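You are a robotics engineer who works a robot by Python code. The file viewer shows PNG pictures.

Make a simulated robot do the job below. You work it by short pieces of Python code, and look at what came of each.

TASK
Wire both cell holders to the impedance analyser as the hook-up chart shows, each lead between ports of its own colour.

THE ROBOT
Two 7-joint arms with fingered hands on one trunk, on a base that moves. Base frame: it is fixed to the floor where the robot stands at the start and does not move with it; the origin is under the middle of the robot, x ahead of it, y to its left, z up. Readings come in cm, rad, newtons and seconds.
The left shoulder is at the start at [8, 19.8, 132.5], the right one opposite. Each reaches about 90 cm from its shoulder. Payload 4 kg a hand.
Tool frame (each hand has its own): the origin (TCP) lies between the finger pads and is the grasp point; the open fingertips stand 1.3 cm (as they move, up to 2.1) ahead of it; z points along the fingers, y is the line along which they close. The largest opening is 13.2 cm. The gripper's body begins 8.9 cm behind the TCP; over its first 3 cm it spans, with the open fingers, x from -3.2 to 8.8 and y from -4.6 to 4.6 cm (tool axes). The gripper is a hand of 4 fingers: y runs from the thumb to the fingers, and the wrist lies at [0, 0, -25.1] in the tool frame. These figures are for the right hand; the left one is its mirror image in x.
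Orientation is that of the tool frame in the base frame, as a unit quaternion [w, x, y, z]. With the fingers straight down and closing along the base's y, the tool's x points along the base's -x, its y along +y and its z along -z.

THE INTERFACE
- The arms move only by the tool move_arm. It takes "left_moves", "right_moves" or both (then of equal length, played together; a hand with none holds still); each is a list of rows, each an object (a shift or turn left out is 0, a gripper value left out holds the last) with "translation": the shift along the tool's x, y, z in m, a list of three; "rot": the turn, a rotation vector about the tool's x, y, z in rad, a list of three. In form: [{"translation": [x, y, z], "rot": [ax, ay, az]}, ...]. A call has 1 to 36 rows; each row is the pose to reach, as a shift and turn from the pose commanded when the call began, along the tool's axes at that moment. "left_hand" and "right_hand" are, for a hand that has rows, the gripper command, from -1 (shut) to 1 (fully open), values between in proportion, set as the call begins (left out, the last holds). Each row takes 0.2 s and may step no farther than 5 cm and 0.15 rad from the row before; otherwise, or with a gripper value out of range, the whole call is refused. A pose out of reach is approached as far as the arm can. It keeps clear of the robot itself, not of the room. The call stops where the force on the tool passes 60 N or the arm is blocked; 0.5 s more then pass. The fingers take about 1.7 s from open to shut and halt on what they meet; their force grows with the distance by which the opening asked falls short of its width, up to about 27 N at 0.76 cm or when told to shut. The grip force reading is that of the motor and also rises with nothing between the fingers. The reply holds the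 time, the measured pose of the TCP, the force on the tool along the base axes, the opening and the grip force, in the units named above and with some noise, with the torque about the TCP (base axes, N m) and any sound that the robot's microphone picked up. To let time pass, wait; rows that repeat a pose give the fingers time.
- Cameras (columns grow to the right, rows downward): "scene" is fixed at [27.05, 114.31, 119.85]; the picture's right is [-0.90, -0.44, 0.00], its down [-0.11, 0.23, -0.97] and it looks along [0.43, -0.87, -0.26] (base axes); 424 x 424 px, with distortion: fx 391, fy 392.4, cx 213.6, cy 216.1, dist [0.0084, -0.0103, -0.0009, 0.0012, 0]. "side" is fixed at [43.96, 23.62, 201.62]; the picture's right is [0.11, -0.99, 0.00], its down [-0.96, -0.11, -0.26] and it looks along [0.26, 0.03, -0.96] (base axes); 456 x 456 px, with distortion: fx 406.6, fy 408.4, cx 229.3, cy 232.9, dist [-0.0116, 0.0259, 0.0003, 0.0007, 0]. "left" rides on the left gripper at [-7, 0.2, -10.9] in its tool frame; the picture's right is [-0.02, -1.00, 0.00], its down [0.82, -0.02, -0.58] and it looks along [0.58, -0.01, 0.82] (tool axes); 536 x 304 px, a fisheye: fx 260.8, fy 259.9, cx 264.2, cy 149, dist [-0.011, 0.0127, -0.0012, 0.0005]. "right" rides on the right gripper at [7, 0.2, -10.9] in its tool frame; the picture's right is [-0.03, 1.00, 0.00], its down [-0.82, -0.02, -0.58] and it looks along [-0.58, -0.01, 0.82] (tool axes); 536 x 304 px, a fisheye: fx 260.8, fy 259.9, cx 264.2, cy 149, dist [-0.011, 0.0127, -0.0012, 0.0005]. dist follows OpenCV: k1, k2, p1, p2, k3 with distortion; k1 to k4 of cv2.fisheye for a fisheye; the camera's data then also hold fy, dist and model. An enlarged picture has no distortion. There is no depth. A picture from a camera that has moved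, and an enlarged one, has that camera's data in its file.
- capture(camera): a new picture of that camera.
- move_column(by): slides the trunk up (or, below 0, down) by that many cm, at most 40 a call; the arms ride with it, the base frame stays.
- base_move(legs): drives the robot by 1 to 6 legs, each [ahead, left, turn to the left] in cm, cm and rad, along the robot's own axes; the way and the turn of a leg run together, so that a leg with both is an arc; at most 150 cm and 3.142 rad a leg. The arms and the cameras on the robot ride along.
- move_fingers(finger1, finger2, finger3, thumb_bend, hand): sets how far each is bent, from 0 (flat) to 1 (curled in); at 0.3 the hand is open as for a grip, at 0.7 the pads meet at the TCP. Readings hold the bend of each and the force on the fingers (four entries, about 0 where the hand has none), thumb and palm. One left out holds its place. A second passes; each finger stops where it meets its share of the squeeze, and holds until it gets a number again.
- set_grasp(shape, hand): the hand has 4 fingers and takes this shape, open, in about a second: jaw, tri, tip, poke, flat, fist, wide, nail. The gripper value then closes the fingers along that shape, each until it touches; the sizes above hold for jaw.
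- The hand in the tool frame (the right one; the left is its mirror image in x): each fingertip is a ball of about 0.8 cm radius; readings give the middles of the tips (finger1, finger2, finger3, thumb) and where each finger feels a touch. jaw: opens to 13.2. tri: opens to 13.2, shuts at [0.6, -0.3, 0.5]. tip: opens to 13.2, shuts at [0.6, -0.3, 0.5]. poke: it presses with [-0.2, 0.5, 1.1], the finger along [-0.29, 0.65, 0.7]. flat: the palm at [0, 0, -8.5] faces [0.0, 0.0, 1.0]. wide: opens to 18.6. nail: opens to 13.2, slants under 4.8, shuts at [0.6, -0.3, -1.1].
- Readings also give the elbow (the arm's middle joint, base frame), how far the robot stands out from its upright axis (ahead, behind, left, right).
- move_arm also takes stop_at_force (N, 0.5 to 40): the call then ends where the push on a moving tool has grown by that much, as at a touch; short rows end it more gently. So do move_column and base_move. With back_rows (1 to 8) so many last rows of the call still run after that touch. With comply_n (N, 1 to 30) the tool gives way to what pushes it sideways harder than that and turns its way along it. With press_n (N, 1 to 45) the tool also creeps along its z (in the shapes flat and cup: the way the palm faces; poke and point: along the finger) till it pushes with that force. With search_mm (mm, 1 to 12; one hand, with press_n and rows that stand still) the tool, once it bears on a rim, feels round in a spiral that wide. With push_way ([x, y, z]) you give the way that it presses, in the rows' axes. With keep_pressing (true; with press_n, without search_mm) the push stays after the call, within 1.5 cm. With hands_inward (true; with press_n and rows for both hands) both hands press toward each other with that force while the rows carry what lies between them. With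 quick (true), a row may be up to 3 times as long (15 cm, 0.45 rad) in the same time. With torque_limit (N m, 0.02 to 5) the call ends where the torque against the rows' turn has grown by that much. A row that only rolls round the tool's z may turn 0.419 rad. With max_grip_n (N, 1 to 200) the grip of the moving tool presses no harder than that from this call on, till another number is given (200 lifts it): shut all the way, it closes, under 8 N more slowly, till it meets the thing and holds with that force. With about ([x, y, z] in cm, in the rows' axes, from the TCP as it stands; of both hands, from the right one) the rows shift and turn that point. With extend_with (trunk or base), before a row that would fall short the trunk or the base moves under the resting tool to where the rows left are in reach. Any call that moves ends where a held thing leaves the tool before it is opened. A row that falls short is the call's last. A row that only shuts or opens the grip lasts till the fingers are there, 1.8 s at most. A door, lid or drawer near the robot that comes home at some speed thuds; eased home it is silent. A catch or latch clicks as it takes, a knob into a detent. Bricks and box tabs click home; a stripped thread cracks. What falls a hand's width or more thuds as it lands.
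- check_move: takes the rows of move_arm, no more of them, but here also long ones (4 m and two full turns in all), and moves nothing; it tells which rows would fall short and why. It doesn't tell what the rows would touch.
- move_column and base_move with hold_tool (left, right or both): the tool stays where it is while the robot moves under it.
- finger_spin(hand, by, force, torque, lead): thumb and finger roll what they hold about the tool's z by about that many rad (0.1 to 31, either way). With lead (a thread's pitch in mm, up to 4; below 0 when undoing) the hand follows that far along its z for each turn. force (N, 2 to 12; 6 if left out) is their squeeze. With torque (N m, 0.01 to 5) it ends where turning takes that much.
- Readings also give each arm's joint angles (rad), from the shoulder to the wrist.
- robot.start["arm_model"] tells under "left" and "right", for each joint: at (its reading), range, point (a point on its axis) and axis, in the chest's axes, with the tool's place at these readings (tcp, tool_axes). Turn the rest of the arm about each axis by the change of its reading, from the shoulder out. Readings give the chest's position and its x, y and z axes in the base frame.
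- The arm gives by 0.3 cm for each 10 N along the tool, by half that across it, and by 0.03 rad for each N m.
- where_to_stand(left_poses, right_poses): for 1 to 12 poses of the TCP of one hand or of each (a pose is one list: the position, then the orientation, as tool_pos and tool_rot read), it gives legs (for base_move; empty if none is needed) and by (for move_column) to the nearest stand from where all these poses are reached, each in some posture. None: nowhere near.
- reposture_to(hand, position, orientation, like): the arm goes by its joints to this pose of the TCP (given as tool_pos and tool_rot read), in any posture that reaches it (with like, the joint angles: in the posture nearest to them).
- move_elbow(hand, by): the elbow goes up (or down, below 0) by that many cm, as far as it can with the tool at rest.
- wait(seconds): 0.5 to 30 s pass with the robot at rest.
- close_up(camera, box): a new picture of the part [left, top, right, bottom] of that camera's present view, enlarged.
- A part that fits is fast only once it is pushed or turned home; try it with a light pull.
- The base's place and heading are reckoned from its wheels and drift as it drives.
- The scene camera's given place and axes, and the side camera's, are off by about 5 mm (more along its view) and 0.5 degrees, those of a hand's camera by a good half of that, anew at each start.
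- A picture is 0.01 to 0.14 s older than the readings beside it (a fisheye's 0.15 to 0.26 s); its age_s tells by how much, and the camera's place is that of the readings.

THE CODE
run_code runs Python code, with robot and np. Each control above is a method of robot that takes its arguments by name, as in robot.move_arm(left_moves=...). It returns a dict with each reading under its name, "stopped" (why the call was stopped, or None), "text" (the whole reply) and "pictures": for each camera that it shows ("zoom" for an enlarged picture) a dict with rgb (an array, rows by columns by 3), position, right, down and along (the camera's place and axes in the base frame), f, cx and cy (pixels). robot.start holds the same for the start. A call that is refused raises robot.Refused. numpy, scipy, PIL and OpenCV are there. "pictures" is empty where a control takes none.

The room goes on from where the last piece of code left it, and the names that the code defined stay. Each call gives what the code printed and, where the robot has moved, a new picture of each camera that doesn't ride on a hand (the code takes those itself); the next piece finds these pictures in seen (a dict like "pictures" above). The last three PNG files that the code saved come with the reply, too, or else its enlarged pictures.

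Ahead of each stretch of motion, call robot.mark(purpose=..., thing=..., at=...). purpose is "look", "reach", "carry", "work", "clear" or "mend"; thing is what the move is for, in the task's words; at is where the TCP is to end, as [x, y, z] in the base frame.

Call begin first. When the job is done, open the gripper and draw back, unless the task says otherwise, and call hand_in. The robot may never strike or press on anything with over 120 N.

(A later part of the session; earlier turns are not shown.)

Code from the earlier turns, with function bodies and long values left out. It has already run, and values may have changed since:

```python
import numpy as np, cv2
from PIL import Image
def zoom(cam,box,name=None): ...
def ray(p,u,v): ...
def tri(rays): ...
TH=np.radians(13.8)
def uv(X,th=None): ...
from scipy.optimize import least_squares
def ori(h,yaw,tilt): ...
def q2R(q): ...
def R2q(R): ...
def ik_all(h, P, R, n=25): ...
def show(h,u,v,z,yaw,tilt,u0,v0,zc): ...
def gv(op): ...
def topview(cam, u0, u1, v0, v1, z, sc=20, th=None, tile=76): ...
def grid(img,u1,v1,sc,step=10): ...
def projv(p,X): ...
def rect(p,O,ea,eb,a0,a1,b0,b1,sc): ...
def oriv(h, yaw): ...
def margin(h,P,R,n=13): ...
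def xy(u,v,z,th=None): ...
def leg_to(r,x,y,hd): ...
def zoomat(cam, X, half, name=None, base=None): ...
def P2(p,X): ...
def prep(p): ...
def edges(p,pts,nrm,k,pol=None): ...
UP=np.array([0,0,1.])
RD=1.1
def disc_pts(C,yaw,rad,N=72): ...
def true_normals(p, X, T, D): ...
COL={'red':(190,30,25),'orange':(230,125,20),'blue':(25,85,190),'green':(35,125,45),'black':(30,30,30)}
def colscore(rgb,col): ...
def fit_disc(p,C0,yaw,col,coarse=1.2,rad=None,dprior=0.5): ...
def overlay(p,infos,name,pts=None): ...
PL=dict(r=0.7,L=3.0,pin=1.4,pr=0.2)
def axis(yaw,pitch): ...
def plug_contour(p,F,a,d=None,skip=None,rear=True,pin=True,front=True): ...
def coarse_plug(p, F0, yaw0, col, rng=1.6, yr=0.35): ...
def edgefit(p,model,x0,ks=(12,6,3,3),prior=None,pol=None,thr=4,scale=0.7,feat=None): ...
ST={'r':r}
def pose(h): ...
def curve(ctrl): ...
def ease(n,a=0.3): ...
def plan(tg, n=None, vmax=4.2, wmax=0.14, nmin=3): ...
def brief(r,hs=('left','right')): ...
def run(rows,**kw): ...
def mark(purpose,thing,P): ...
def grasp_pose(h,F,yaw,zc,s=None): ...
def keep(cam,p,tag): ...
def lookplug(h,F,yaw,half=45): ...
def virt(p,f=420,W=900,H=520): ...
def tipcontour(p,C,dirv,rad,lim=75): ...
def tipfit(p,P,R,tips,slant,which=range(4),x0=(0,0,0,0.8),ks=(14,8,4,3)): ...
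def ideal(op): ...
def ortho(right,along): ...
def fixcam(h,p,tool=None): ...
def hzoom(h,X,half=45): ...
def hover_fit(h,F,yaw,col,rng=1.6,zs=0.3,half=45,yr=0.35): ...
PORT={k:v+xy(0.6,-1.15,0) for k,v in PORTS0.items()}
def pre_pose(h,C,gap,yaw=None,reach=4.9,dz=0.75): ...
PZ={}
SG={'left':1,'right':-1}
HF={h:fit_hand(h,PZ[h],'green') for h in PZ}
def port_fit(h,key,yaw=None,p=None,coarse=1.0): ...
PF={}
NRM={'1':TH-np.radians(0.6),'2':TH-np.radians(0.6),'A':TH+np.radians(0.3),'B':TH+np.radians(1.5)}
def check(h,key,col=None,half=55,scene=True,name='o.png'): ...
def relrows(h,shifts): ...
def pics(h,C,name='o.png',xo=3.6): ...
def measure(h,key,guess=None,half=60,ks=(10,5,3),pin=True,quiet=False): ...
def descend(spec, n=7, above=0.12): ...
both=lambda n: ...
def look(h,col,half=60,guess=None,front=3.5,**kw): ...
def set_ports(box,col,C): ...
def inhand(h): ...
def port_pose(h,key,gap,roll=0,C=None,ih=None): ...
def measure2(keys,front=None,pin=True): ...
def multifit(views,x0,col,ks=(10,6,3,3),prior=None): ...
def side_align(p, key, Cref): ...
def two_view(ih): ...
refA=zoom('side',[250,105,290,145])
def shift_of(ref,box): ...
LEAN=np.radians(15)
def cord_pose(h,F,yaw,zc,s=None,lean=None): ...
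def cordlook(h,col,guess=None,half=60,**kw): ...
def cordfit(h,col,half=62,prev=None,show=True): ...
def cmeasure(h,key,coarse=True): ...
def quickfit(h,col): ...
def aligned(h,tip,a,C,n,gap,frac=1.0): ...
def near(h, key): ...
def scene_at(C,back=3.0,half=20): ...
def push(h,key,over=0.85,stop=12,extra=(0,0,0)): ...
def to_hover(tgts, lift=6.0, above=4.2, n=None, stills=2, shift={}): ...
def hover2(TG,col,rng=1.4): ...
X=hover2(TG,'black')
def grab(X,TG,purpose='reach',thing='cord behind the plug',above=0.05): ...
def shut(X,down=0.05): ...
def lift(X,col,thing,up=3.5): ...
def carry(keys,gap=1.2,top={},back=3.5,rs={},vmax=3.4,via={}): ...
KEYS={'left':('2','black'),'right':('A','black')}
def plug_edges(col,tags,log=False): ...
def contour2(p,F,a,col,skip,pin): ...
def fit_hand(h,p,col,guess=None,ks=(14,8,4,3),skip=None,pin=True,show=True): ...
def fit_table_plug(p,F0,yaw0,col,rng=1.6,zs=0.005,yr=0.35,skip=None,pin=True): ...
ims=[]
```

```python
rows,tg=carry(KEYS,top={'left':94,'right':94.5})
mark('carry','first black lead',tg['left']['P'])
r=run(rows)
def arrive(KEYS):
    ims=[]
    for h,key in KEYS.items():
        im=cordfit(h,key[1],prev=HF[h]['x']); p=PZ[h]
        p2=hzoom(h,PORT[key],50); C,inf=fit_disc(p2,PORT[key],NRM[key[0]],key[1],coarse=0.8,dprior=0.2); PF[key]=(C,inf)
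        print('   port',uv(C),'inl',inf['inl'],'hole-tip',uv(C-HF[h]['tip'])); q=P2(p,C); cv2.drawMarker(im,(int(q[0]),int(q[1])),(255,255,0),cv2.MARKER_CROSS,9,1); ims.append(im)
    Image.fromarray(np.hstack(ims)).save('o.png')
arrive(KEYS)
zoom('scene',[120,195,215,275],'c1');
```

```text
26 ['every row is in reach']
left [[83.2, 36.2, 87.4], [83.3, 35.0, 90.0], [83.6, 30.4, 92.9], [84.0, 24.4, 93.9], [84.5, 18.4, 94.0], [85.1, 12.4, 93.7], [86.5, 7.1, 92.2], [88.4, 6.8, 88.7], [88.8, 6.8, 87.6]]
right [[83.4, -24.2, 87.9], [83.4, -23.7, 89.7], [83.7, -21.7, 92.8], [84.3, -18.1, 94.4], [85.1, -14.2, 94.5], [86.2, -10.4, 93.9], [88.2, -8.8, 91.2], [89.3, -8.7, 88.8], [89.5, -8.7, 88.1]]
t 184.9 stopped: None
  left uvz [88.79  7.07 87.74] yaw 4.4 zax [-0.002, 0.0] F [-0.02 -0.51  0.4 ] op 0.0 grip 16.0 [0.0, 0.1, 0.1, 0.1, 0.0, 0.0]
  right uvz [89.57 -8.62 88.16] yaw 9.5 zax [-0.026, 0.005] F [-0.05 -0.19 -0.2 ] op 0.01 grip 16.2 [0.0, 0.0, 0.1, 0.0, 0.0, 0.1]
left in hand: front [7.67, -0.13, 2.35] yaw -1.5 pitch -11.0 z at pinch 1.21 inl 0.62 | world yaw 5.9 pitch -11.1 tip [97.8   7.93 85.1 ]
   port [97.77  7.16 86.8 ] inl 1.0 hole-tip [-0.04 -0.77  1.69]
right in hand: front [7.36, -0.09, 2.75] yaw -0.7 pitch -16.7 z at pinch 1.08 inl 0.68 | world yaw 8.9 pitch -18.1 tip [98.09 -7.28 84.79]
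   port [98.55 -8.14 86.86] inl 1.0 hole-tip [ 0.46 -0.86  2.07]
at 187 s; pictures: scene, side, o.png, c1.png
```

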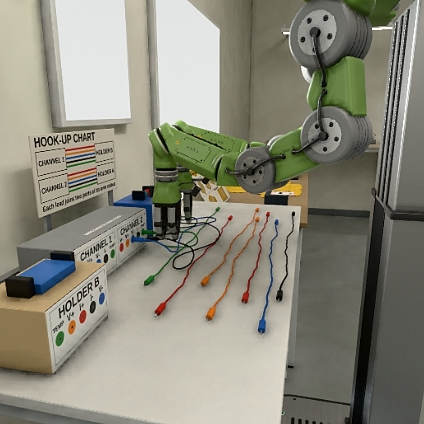

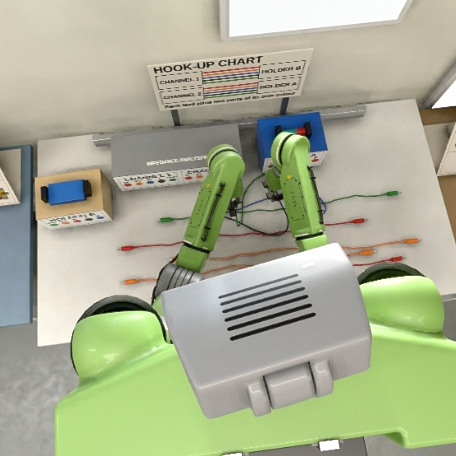

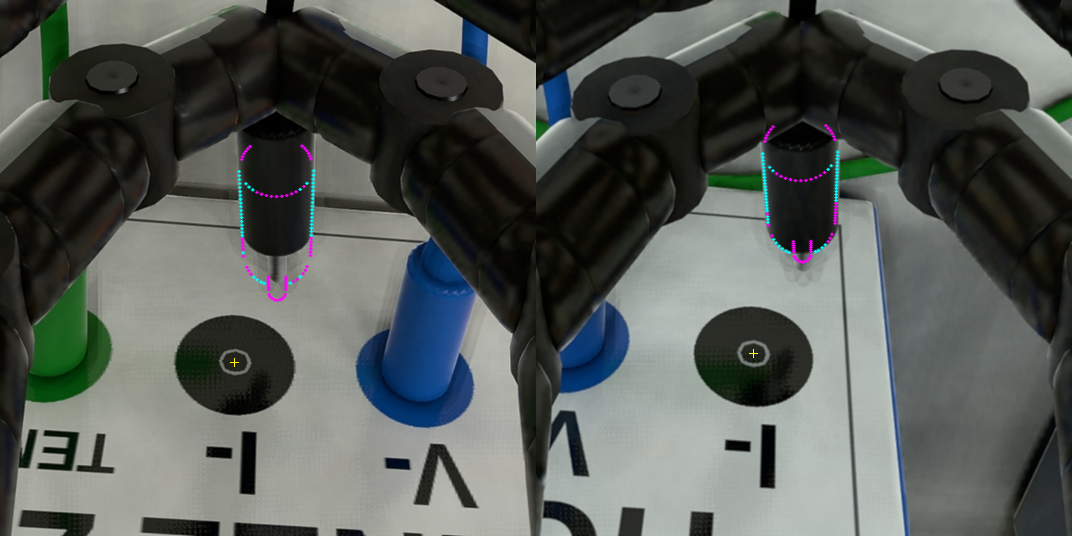

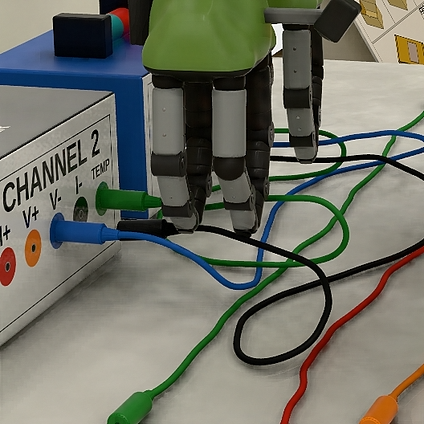

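```python
def gam(im,g=0.55): return np.clip(255*(im/255.)**g,0,255).astype(np.uint8)
for h in KEYS:
    P,R=pose(h); PZ[h]=hzoom(h,P+R@np.array([5.6*SG[h],0,1.4]),34)
Image.fromarray(np.hstack([gam(PZ[h]['rgb']) for h in KEYS])).save('o.png')
Image.fromarray(np.hstack([scene_at(PF['2','black'][0],3.5,18),scene_at(PF['A','black'][0],3.5,16)])).save('o2.png')
```

```text
at 187 s; pictures: o.png, o2.png
```

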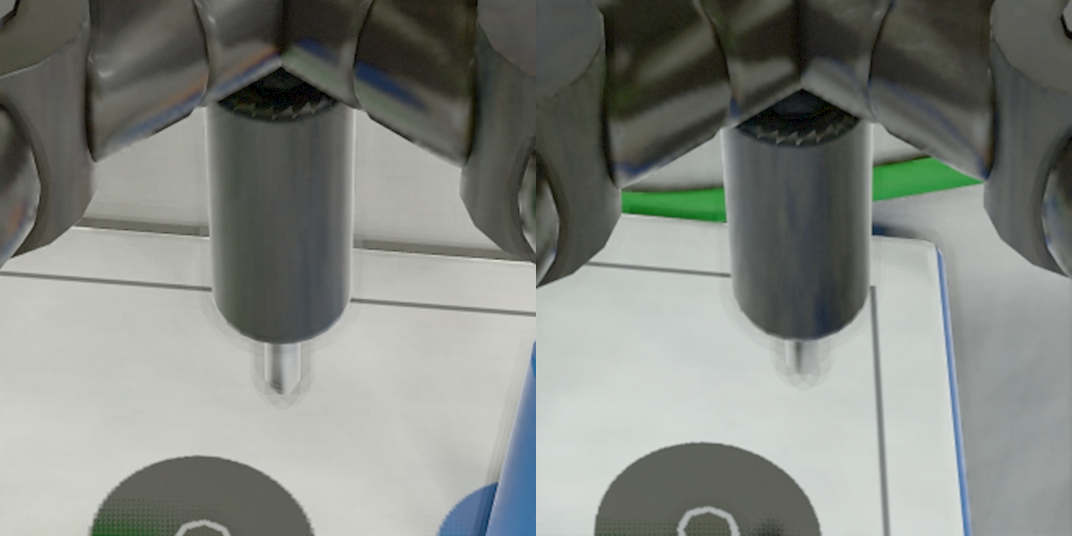

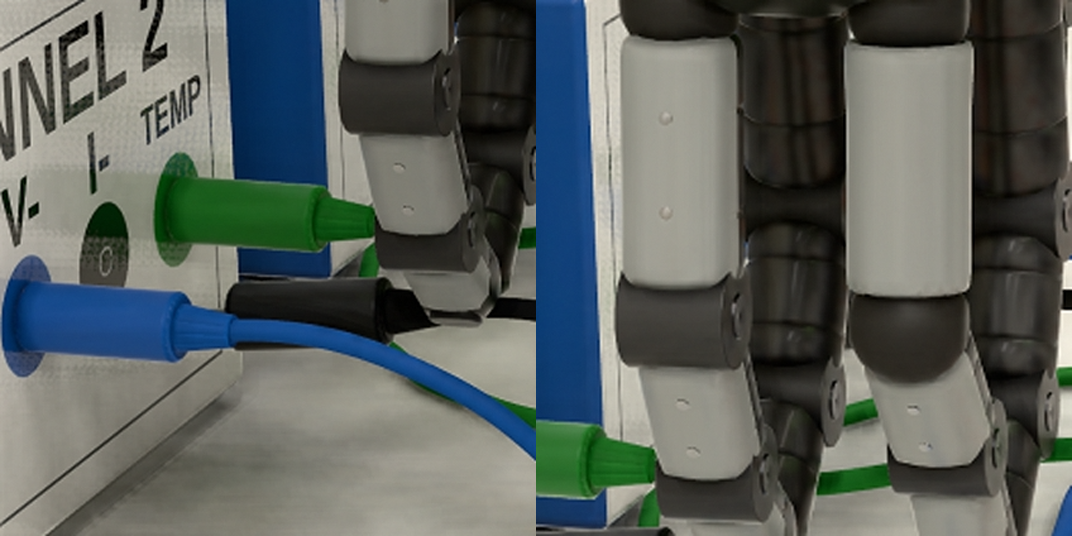

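```python
def hintfit(h,col,front,rear,p=None):
    p=p or PZ[h]; P,R=p['tool']; s=SG[h]
    def pts(x):
        a=R@np.array([s*np.cos(x[3])*np.cos(x[4]),np.sin(x[3])*np.cos(x[4]),-np.sin(x[4])]); F=P+R@np.array([s*x[0],x[1],x[2]])
        w=p['position']-F; e1=w-(w@a)*a; e1/=np.linalg.norm(e1); return P2(p,np.array([F+0.6*e1,F-2.85*a+0.62*e1])).ravel()
    g=least_squares(lambda x:np.r_[pts(x)-np.r_[front,rear],(x[2]+np.tan(x[4])*(x[0]-1.8)-1.0)/0.05],[6.3,0,1.3,0,-0.1]).x
    f=fit_hand(h,p,col,guess=g,ks=(8,5,3),pin=False); HF[h]=f
    print('   world yaw %.1f pitch %.1f'%(np.degrees(np.arctan2(f['a'][1],f['a'][0])-TH),np.degrees(np.arcsin(f['a'][2]))))
    return overlay(dict(p,rgb=gam(p['rgb'])),[f],None)
Image.fromarray(np.hstack([hintfit('left','black',(283,343),(280,121)),hintfit('right','black',(265,339),(262,146))])).save('o.png')
for h,key in KEYS.items(): print(uv(PF[key][0]-HF[h]['tip']))
```

```text
left in hand: front [6.5, -0.1, 1.9] yaw -1.7 pitch -3.8 z at pinch 1.58 inl 0.91 tip [96.66  7.82 85.74]
   world yaw 6.1 pitch -3.9
right in hand: front [6.64, -0.06, 2.08] yaw -0.4 pitch -8.4 z at pinch 1.36 inl 0.81 tip [97.45 -7.35 85.68]
   world yaw 9.2 pitch -9.8
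[ 1.11 -0.66  1.06]
[ 1.11 -0.79  1.18]
at 187 s; pictures: o.png
```

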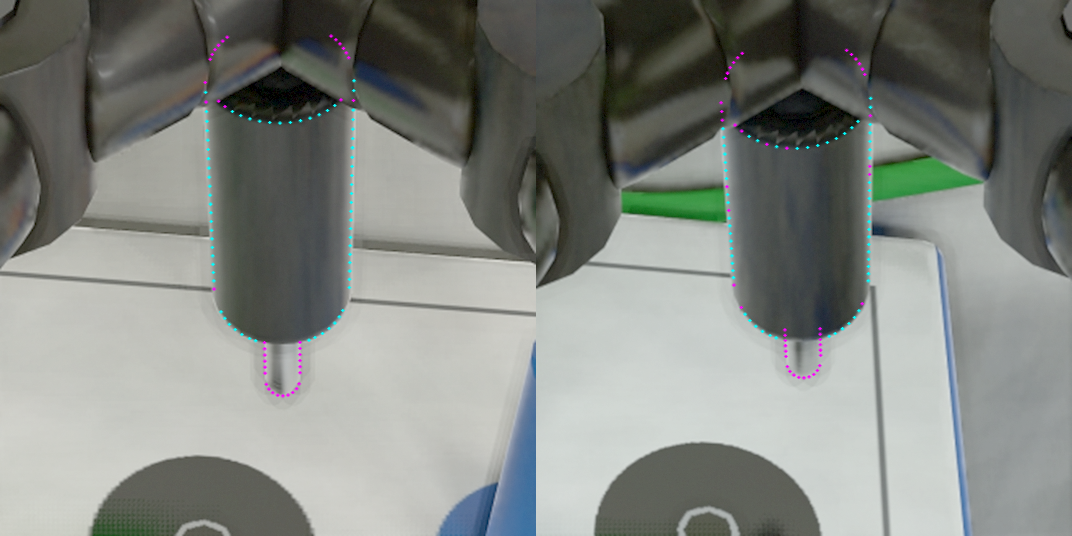

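```python
def approach(KEYS,gap=0.4,dz={},thing='plugs'):
    tg={}
    for h,key in KEYS.items():
        n=axis(NRM[key[0]],0); P,R=aligned(h,HF[h]['tip'],HF[h]['a'],PF[key][0]+UP*dz.get(h,0),n,gap); tg[h]=dict(P=P,R=R,via=[P-n*0.35])
    mark('work',thing,list(tg.values())[0]['P']); return run(plan(tg,nmin=4))
r=approach(KEYS,0.5,dz={'left':-0.1,'right':-0.05},thing='black plugs into channel 2 and holder A')
def near2(h,key,half=40):
    P,R=pose(h); x=HF[h]['x']; p=hzoom(h,P+R@np.array([(x[0]-0.1)*SG[h],x[1],x[2]]),half); PZ[h]=p
    f=fit_hand(h,p,key[1],guess=x,ks=(16,8,4,3),show=False,pin=False); HF[h]=f; x=f['x']
    C,inf=fit_disc(p,PF[key][0],NRM[key[0]],key[1],coarse=0,dprior=0.1); PF[key]=(C,inf)
    print(h,'front',np.round(x[:3],2).tolist(),'yaw %.1f pitch %.1f'%tuple(np.degrees(x[3:])),'inl',f['inl'],inf['inl'],'| world yaw %.1f pitch %.1f'%(np.degrees(np.arctan2(f['a'][1],f['a'][0])-NRM[key[0]]),np.degrees(np.arcsin(f['a'][2]))),'port',uv(C),'hole-tip',uv(C-f['tip']))
    return overlay(dict(p,rgb=gam(p['rgb'],0.7)),[f,inf],None,pts=[P2(p,C)])
Image.fromarray(np.hstack([near2(h,key) for h,key in KEYS.items()])).save('o.png')
pa=hzoom('left',PF['A','black'][0]-axis(TH,0)*2,38)
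Image.fromarray(np.hstack([gam(scene_at(PF['2','black'][0],2.5,15),0.7),gam(pa['rgb'],0.7)])).save('o2.png')
```

```text
t 188.3 stopped: None
  left uvz [89.3   7.25 88.29] yaw -2.4 zax [0.062, -0.007] F [-0.34 -0.53 -0.4 ] op 0.0 grip 15.7 [0.0, 0.0, 0.0, 0.0, 0.0, 0.1]
  right uvz [89.74 -8.16 87.87] yaw 0.9 zax [0.148, -0.005] F [ 0.12 -0.34  0.3 ] op 0.01 grip 15.4 [0.1, 0.0, 0.0, 0.1, 0.0, 0.0]
left front [6.36, -0.11, 1.79] yaw -1.9 pitch -4.5 inl 0.86 0.96 | world yaw 0.0 pitch -1.0 port [97.73  7.14 86.95] hole-tip [0.57 0.08 0.08]
right front [6.36, -0.02, 1.83] yaw 0.2 pitch -9.2 inl 0.81 0.85 | world yaw 0.7 pitch -0.7 port [98.54 -8.22 86.93] hole-tip [ 0.83 -0.15 -0.06]
at 192 s; pictures: scene, side, o.png, o2.png
```

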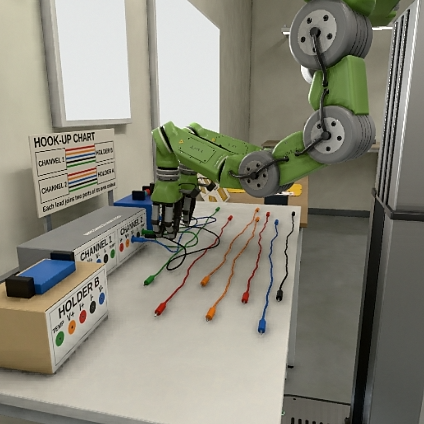

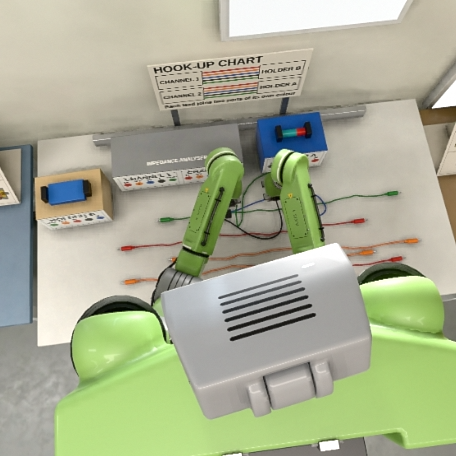

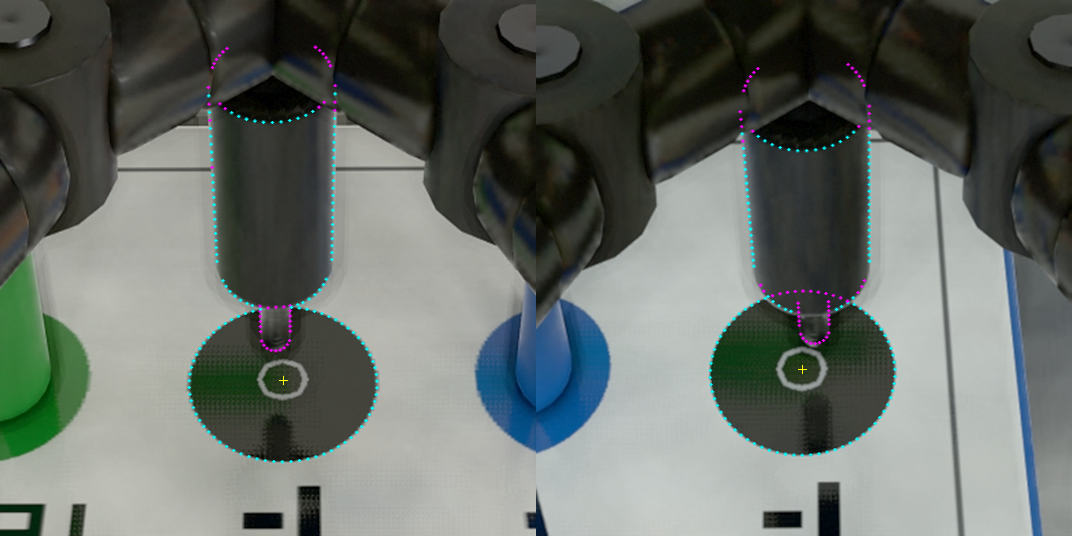

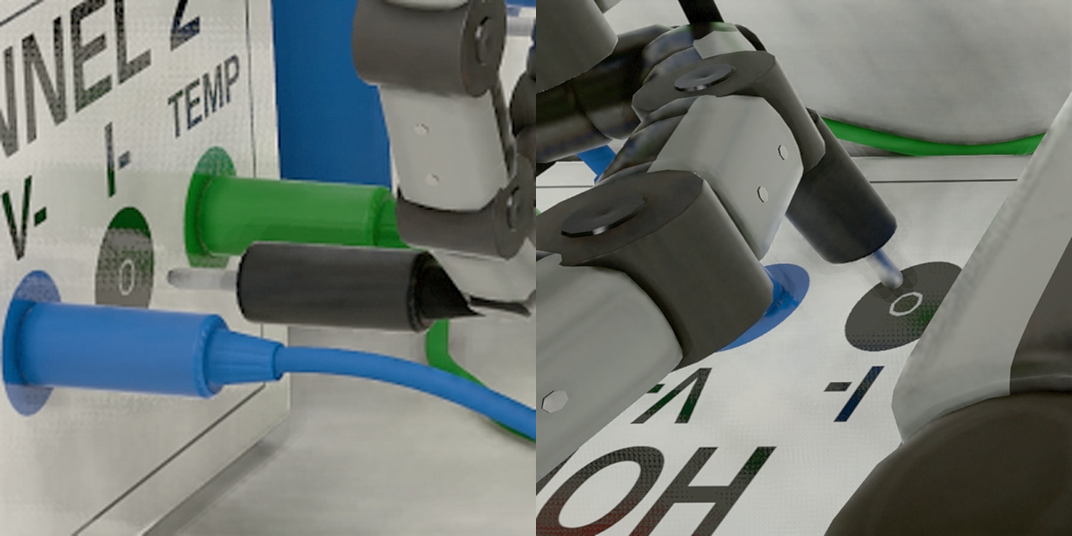

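```python
def cross_check(h,key,p,hole_px,tip_px):
    # second view: put its hole on the measured one, then cut its ray to the pin's tip with the hand camera's
    C=PF[key][0]; o,d=ray(p,*hole_px); e=(C-o)-d*((C-o)@d); q=dict(p,position=p['position']+e)
    c0=PZ[h]['position']; t0=HF[h]['tip']; X,res=tri([ray(q,*tip_px),(c0,(t0-c0)/np.linalg.norm(t0-c0))]); print('two-view hole-tip',uv(C-X),np.round(res,2)); return X
tipR=cross_check('right',('A','black'),pa,(370,304),(361,284))
def push(h,key,over=1.1,stop=14,extra=(0,0,0),rise=0.22,tip=None):
    n=axis(NRM[key[0]],0); d=PF[key][0]-(HF[h]['tip'] if tip is None else tip); gap=d@n; lat=d-gap*n+xy(*extra); tot=gap+PL['pin']+over
    ds=list(np.arange(0.12,gap+0.55,0.2)); ds+=list(np.arange(ds[-1]+0.15,tot,0.15))+[tot]*2
    P0,_=pose(h); r=run(relrows(h,[lat+n*s+UP*rise*np.clip((s-gap-0.8)/0.6,0,1) for s in ds]),stop_at_force=stop); print('   moved',uv(pose(h)[0]-P0),'of',round(tot,2),'rows',len(ds)); return r
def after(h,key,scene=True,name='o.png'):
    P,R=pose(h); p=hzoom(h,PF[key][0]-axis(TH,0)*1.8,50); ims=[gam(p['rgb'],0.7)]
    if scene: ims.append(gam(scene_at(PF[key][0],2.5,16),0.7))
    Image.fromarray(np.hstack(ims)).save(name)
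r=push('left',KEYS['left'],over=1.3,stop=17,extra=(0,0,-0.05)); after('left',KEYS['left'])
```

```text
two-view hole-tip [ 0.67 -0.15  0.01] [0.02 0.02]
t 201.0 stopped: stopped in row 20 (left hand): the force on the tool changed by as much as was asked; the commanded pose now lies on the row's line, as far along as the tool got
  left uvz [91.33  7.27 88.27] yaw -2.9 zax [0.042, -0.004] F [-5.45 -0.82 -0.5 ] op 0.0 grip 15.8 [0.0, 0.1, 0.0, 0.1, 0.1, 0.1]
  >> heard: snap
  >> stopped in row 20 (left hand): the force on the tool changed by as much as was asked; the commanded pose now lies on the row's line, as far along as the tool got
   moved [ 2.03  0.03 -0.02] of 3.28 rows 22
at 201 s; pictures: scene, side, o.png
```

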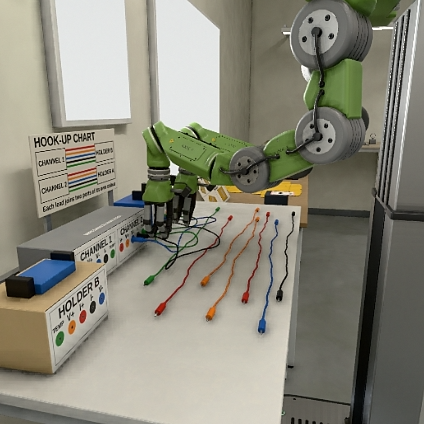

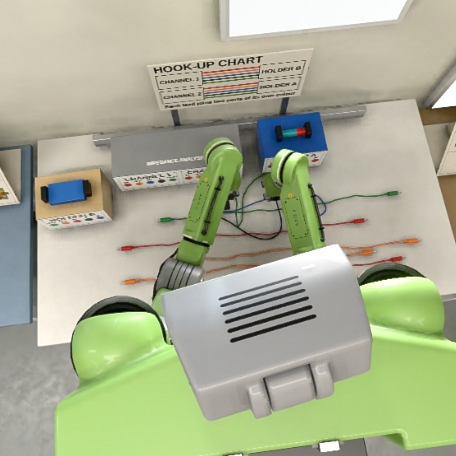

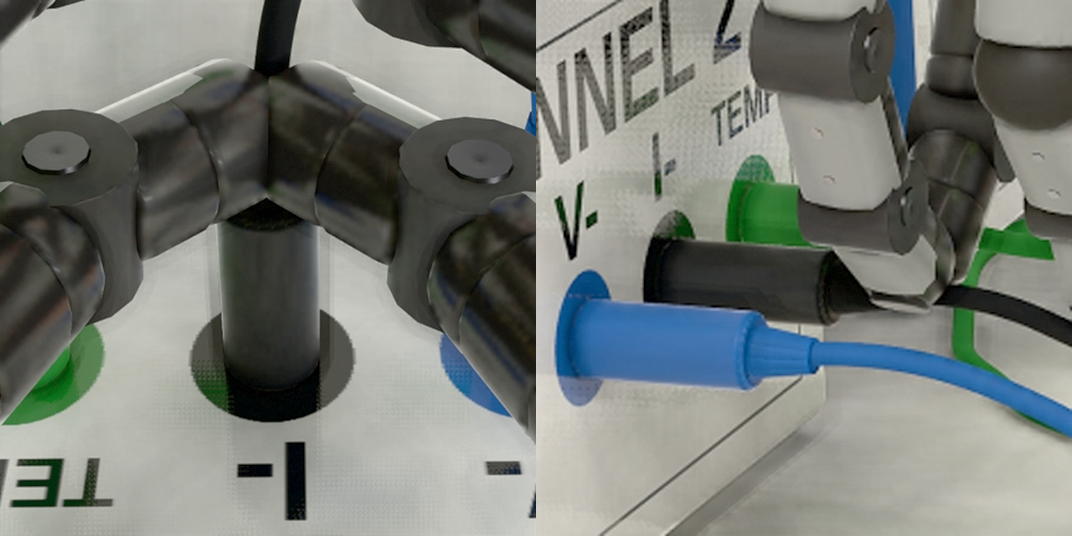

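```python
mark('work','black plug into holder A',pose('right')[0]+axis(NRM['A'],0)*2.1)
r=push('right',KEYS['right'],over=1.15,stop=14,tip=tipR); after('right',KEYS['right'],scene=False)
print('holder shift',shift_of(refA,[250,105,290,145]))
pa=hzoom('left',PF['A','black'][0]-axis(TH,0)*2,38); Image.fromarray(gam(pa['rgb'],0.7)).save('o2.png')
```

```text
t 205.6 stopped: None
  right uvz [92.43 -8.2  87.91] yaw 0.8 zax [0.138, -0.002] F [-10.82   1.63   0.2 ] op 0.01 grip 16.5 [0.1, 0.0, 0.0, 0.0, 0.0, 0.0]
  >> heard: snap
   moved [ 2.71 -0.02  0.03] of 3.23 rows 22
holder shift (array([0.02, 0.  ]), 0.84)
at 206 s; pictures: scene, side, o.png, o2.png
```

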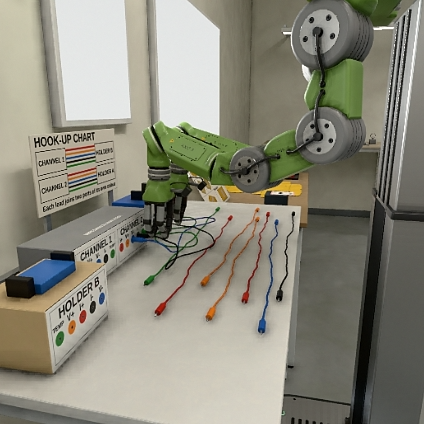

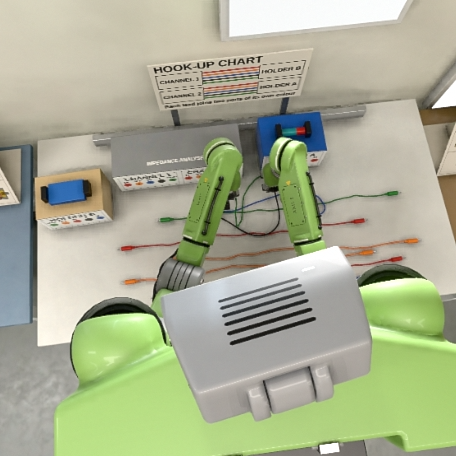

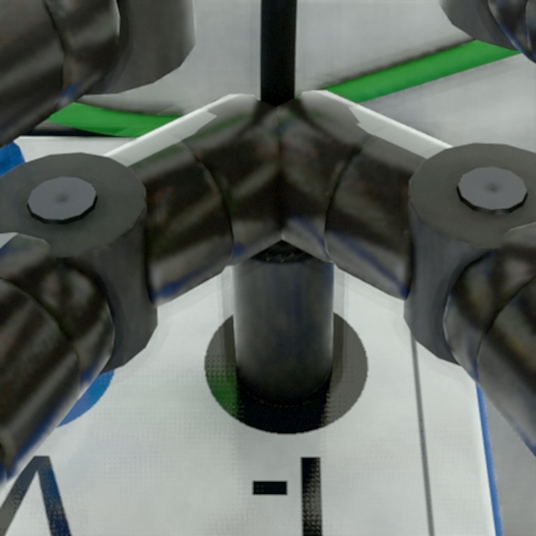

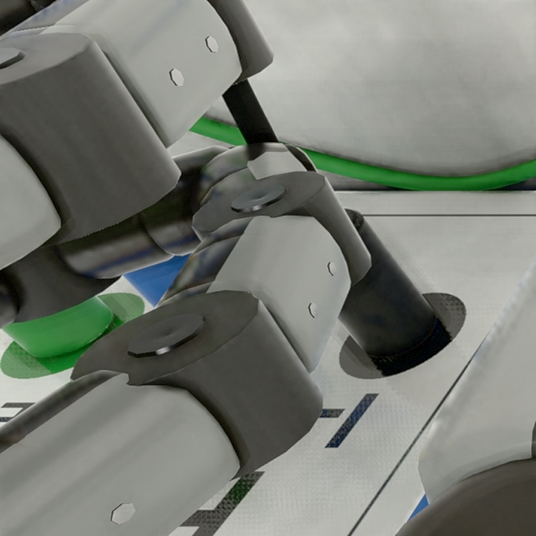

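```python
def tug(KEYS,thing):
    rows={}; 
    for h,key in KEYS.items():
        n=axis(NRM[key[0]],0); f=-np.array(ST['r'][h+'_contact_force'])@n; d=0.22+max(f,0)*0.058
        rows.update(relrows(h,[-n*d*k for k in (0.4,0.8,1,1,1)]))
    P0={h:pose(h)[0] for h in KEYS}; mark('work',thing,list(P0.values())[0]-n*0.3); r=run(rows)
    for h in KEYS: print('   pull',h,uv(r[h+'_mean force']),'moved',uv(pose(h)[0]-P0[h]))
    return r
r=tug(KEYS,'black plugs, light pull')
ims=[gam(hzoom(h,PF[key][0]-axis(TH,0)*1.8,50)['rgb'],0.7) for h,key in KEYS.items()]
Image.fromarray(np.hstack(ims)).save('o.png')
Image.fromarray(grid(topview('side',66,100,-58,52,82.5,sc=12),100,52,12)).save('tv.png')
```

```text
t 207.1 stopped: None
  left uvz [91.21  7.29 88.34] yaw -2.8 zax [0.049, -0.007] F [ 2.86 -0.5  -0.9 ] op 0.0 grip 16.4 [0.0, 0.0, 0.1, 0.0, 0.1, 0.0]
  right uvz [92.16 -8.38 87.99] yaw 0.9 zax [0.146, -0.005] F [-0.53  0.34 -1.4 ] op 0.01 grip 7.0 [0.0, 0.0, 0.0, 0.1, 0.0, 0.0]
   pull left [ 3.01 -0.12  0.12] moved [-0.2  -0.02  0.03]
   pull right [-0.02  0.14  0.17] moved [-0.27 -0.18  0.08]
at 207 s; pictures: scene, side, o.png, tv.png
```

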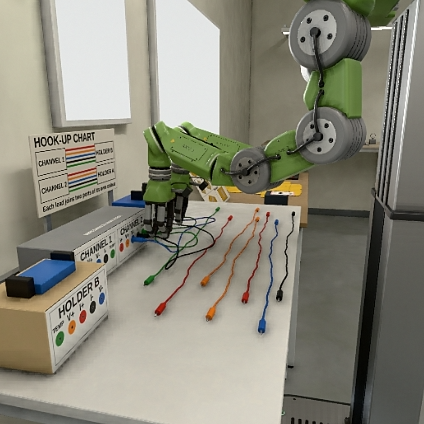

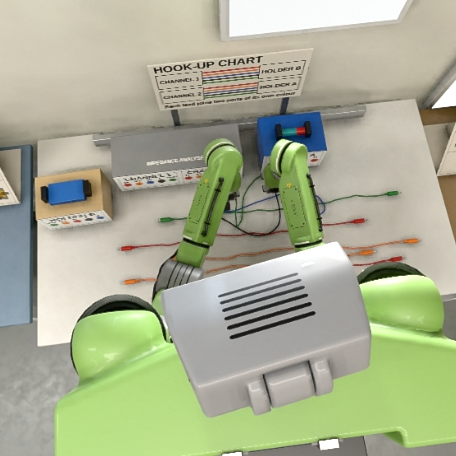

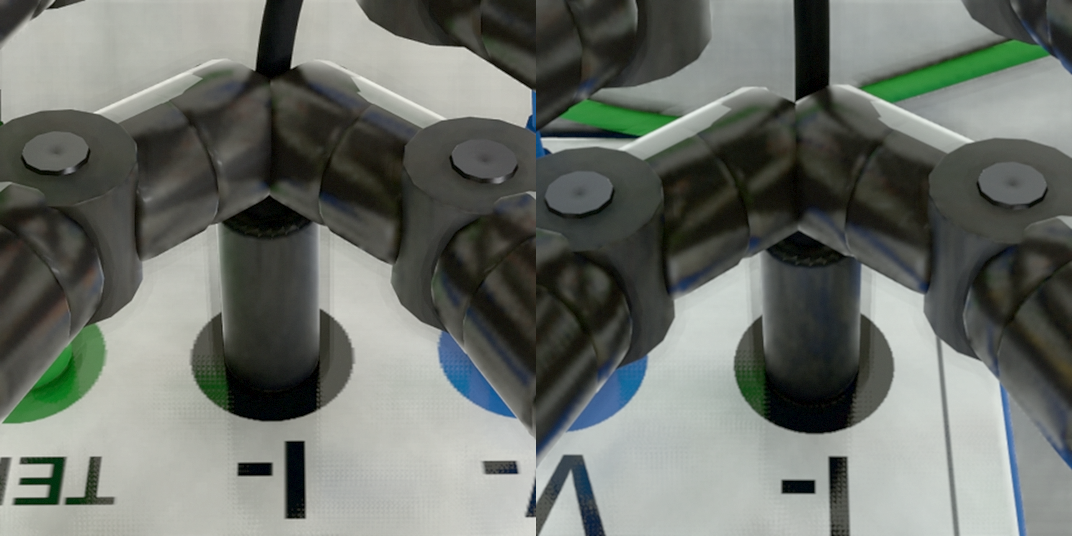

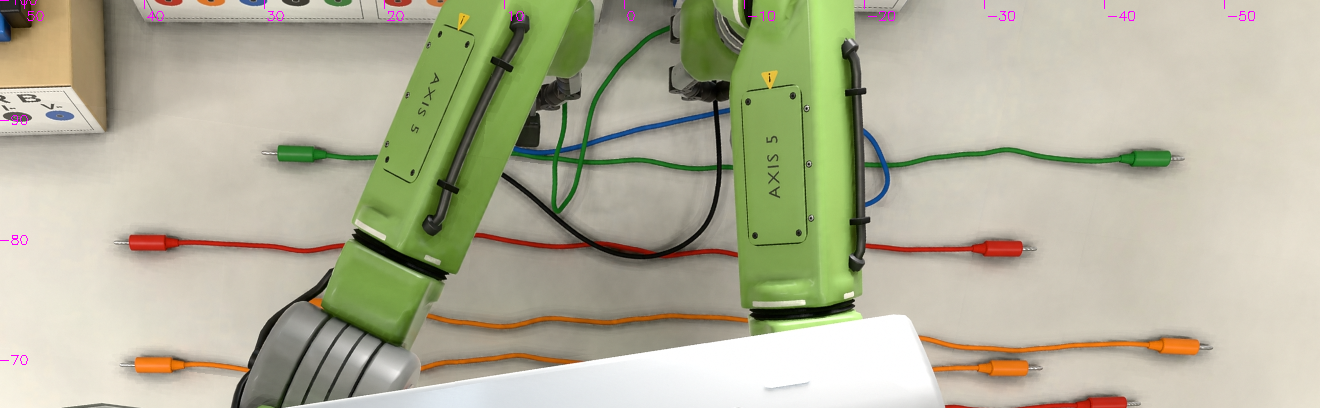

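```python
def tug(KEYS,thing):
    rows={}; 
    for h,key in KEYS.items():
        n=axis(NRM[key[0]],0); f=-np.array(ST['r'][h+'_contact_force'])@n; d=(max(f,0)+3.2)*(0.066 if h=='left' else 0.08)
        rows.update(relrows(h,[-n*d*k for k in (0.45,0.85,1,1)]))
    P0={h:pose(h)[0] for h in KEYS}; mark('work',thing,list(P0.values())[0]-n*0.3); r=run(rows)
    for h in KEYS: print('   pull',h,uv(r[h+'_mean force']),'moved',uv(pose(h)[0]-P0[h]))
    return r
r=tug({'right':KEYS['right']},'black plug in holder A, light pull')
Image.fromarray(gam(hzoom('right',PF['A','black'][0]-axis(TH,0)*1.8,50)['rgb'],0.7)).save('o2.png')
if r['right_mean force'] is not None and -np.array(r['right_mean force'])@axis(NRM['A'],0)<-1.0:
    TG={'left':(xy(79.55,39.8,82.68),TH+np.pi/2,LEAN),'right':(xy(79.05,-34.35,82.68),TH-np.pi/2,LEAN)}
    rows,tg=to_hover(TG)
    mark('reach','ends of the first red lead',tg['left']['P'])
    r=run(rows,left_hand=gv(1.3),right_hand=gv(1.3))
    X=hover2(TG,'red')
    Image.fromarray(grid(topview('side',66,100,-58,52,82.5,sc=12),100,52,12)).save('tv.png')
```

```text
t 208.0 stopped: None
  right uvz [91.87 -8.18 88.16] yaw 0.9 zax [0.146, -0.005] F [-0.19  0.05  0.4 ] op 0.01 grip 7.4 [0.0, 0.0, 0.0, 0.0, 0.0, 0.0]
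Traceback (most recent call last):
  File "code88", line 10, in <module>
    r=tug({'right':KEYS['right']},'black plug in holder A, light pull')
  File "code88", line 8, in tug
    for h in KEYS: print('   pull',h,uv(r[h+'_mean force']),'moved',uv(pose(h)[0]-P0[h]))
                                        ~^^^^^^^^^^^^^^^^^
KeyError: 'right_mean force'
at 208 s; pictures: scene, side
```

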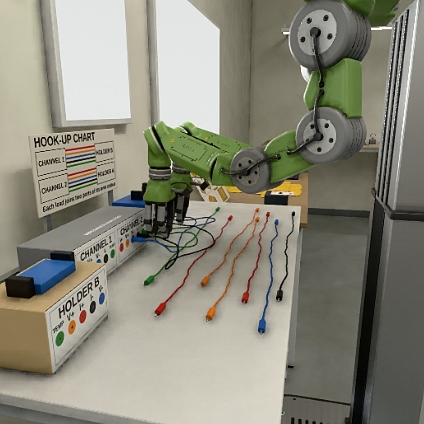

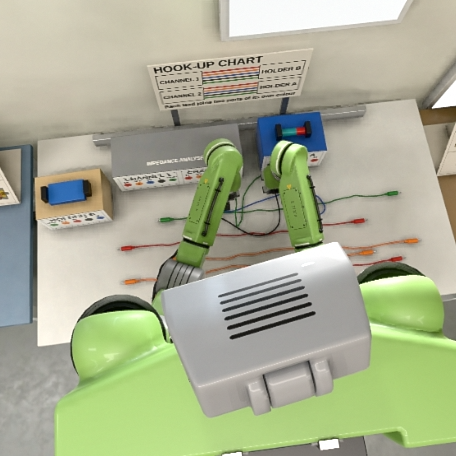

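```python
r=ST['r']; print(r['right_fingertips'],r['right_bend'])
pa=hzoom('left',PF['A','black'][0]-axis(TH,0)*3,38); pb=hzoom('right',PF['A','black'][0]-axis(TH,0)*2.4,50)
Image.fromarray(np.hstack([gam(pb['rgb'],0.6),gam(pa['rgb'],0.6)])).save('o2.png')
```

```text
[[1.78, 0.78, 0.72], [-1.8, 0.46, 0.5], [-1.83, -0.36, 0.56], [1.77, -0.21, 0.51]] [0.7, 0.71, 0.72, 0.7]
at 208 s; pictures: o2.png
```

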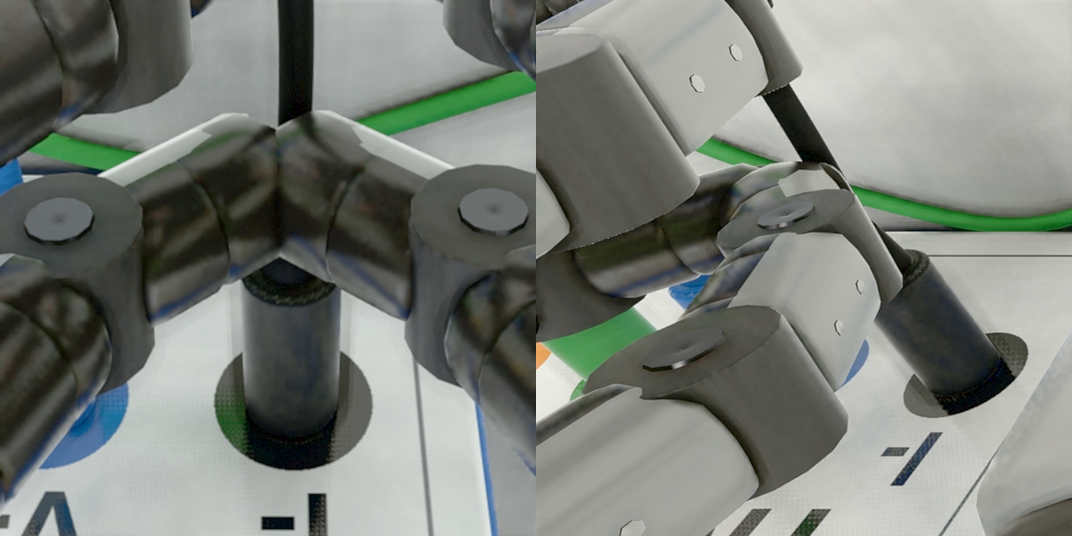

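```python
def seat(p,key,C0=None,show=True):
    # gap between the plug's front face and the panel, from one picture
    n=axis(NRM[key[0]],0); C0=PORT[key] if C0 is None else C0
    def disc(x):
        X,_,w,d=disc_pts(x,NRM[key[0]],RD); wv=p['position']-x; wv-=(wv@n)*n; wv/=np.linalg.norm(wv)
        return X,true_normals(p,X,np.cross(n,d),d),w*((d@wv)>-0.75)
    C,i1=edgefit(p,disc,C0,ks=(16,8,4,3),pol=np.array([200,200,200.])-np.array(COL[key[1]]),prior=lambda y:np.array([(y-C0)@n/0.1]))
    def plug(x):
        X,Xo,w,t=contour2(p,C-n*x[0]+UP*0+np.cross(UP,n)*x[1],n,key[1],None,False); return X,Xo,w*np.where(np.array(t)=='front',0.0,1)
    tags=contour2(p,C,n,key[1],None,False)[3]
    x,i2=edgefit(p,plug,[0.1,0],ks=(16,8,4,3),feat=plug_edges(key[1],tags))
    if show: print(key,'gap %.2f'%x[0],'inl',i1['inl'],i2['inl'],'port',uv(C))
    return overlay(dict(p,rgb=gam(p['rgb'],0.7)),[i1,i2],None)
pl2=hzoom('left',PF['2','black'][0]-axis(TH,0)*2.4,50)
Image.fromarray(np.hstack([seat(pl2,('2','black'),PF['2','black'][0]),seat(pb,('A','black'),PF['A','black'][0])])).save('o2.png')
def tug(KEYS,thing):
    rows={}; 
    for h,key in KEYS.items():
        n=axis(NRM[key[0]],0); f=-np.array(ST['r'][h+'_contact_force'])@n; d=(max(f,0)+3.2)*(0.066 if h=='left' else 0.075)
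        rows.update(relrows(h,[-n*d*k for k in (0.45,0.85,1,1,1)]))
    P0={h:pose(h)[0] for h in KEYS}; mark('work',thing,list(P0.values())[0]-n*0.3); r=run(rows)
    for h in KEYS: print('   pull',h,uv(r.get(h+'_mean force',r[h+'_contact_force'])),'moved',uv(pose(h)[0]-P0[h]))
    return r
```

```text
('2', 'black') gap -0.08 inl 1.0 0.6 port [97.67  7.14 86.95]
('A', 'black') gap -0.24 inl 0.16 0.43 port [98.53 -8.2  86.98]
at 208 s; pictures: o2.png
```

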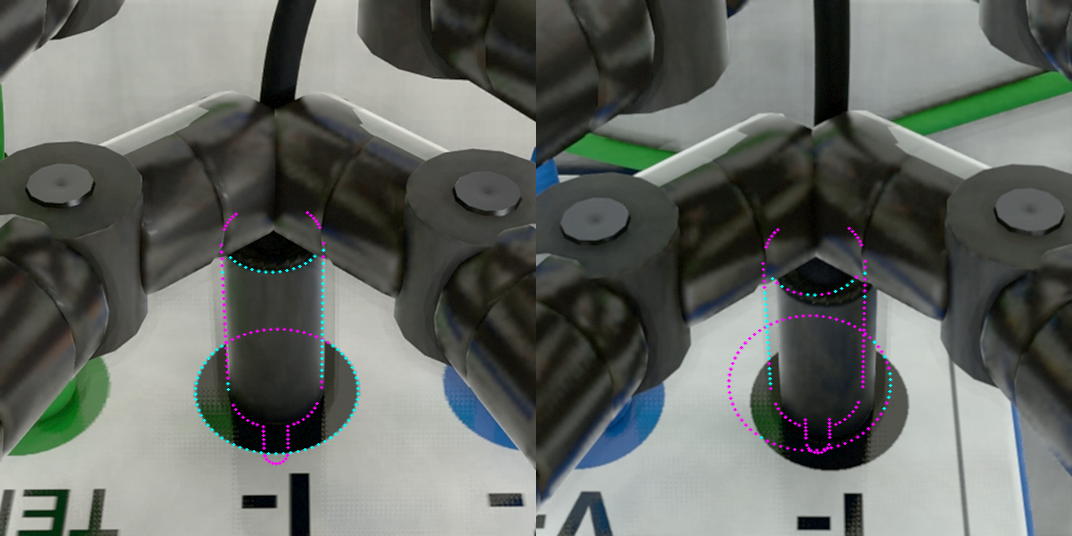

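```python
o,d=ray(pb,293,404); C0=o+d*((PF['A','black'][0]-o)@axis(NRM['A'],0))/(d@axis(NRM['A'],0)); print(uv(C0))
im=seat(pb,('A','black'),C0)
now=zoom('side',[250,105,290,145]); Image.fromarray(np.hstack([im,cv2.resize(now['rgb']//2+refA['rgb']//2,(536,536))])).save('o2.png')
```

```text
[98.54 -7.93 87.36]
('A', 'black') gap -0.01 inl 0.84 0.62 port [98.94 -7.92 87.02]
at 208 s; pictures: o2.png
```

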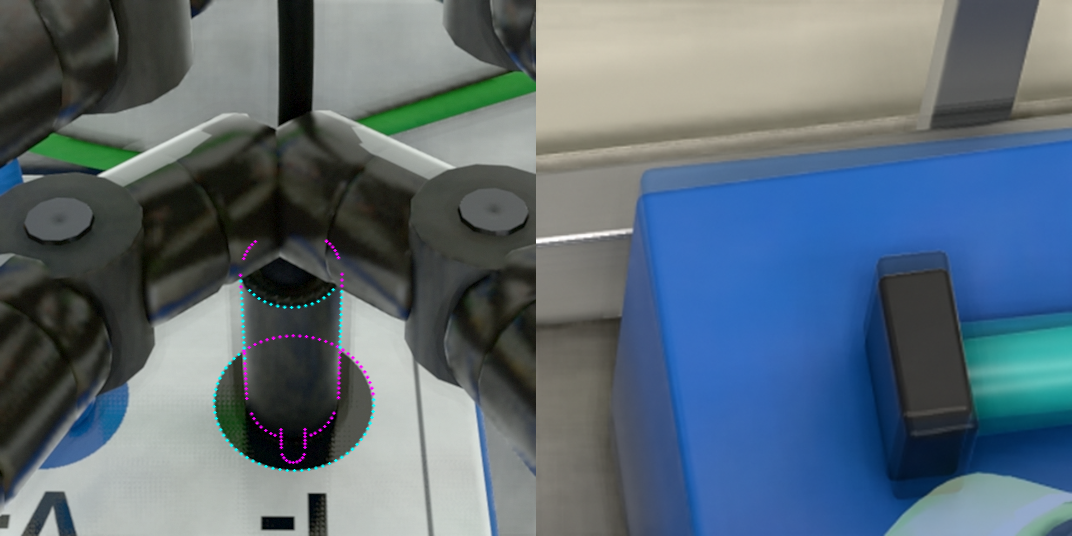

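```python
NRM['A']=TH-np.radians(1.3); set_ports('A','black',xy(98.94,-7.98,86.92))
TG={'left':(xy(79.55,39.8,82.68),TH+np.pi/2,LEAN),'right':(xy(79.05,-34.35,82.68),TH-np.pi/2,LEAN)}
rows,tg=to_hover(TG)
mark('reach','ends of the first red lead',tg['left']['P'])
r=run(rows,left_hand=gv(1.3),right_hand=gv(1.3))
X=hover2(TG,'red')
Image.fromarray(grid(topview('side',66,104,-58,52,82.5,sc=12),104,52,12)).save('tv.png')
```

```text
24 ["left hand would fall short: row 17 (row 17: the arm would meet the robot's body; short by 1.3 cm and 0.07 rad; another posture of the arm reaches the last pose; with extend_with the robot looks for a place from which the rows are in reach)"]
t 212.5 stopped: None
  left uvz [82.28 26.24 92.78] yaw 60.1 zax [-0.033, -0.175] F [ 0.22 -0.36 -0.4 ] op 1.4 grip 0.0 [0.0, 0.0, 0.1, 0.0, 0.1, 0.0]
  right uvz [ 81.3  -23.21  92.27] yaw -65.4 zax [-0.003, 0.176] F [-0.8   0.09  0.  ] op 1.37 grip 0.0 [0.1, 0.1, 0.0, 0.0, 0.1, 0.0]
  >> left hand out of reach, approached as far as the arm can: row 17 (row 17: the arm would meet the robot's body; short by 1.2 cm and 0.07 rad)
left plug front [78.3  38.29 82.68] yaw 107.5 inl 0.34
right plug front [ 77.28 -32.95  82.68] yaw -110.5 inl 0.11
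at 213 s; pictures: scene, side, o.png, tv.png
```

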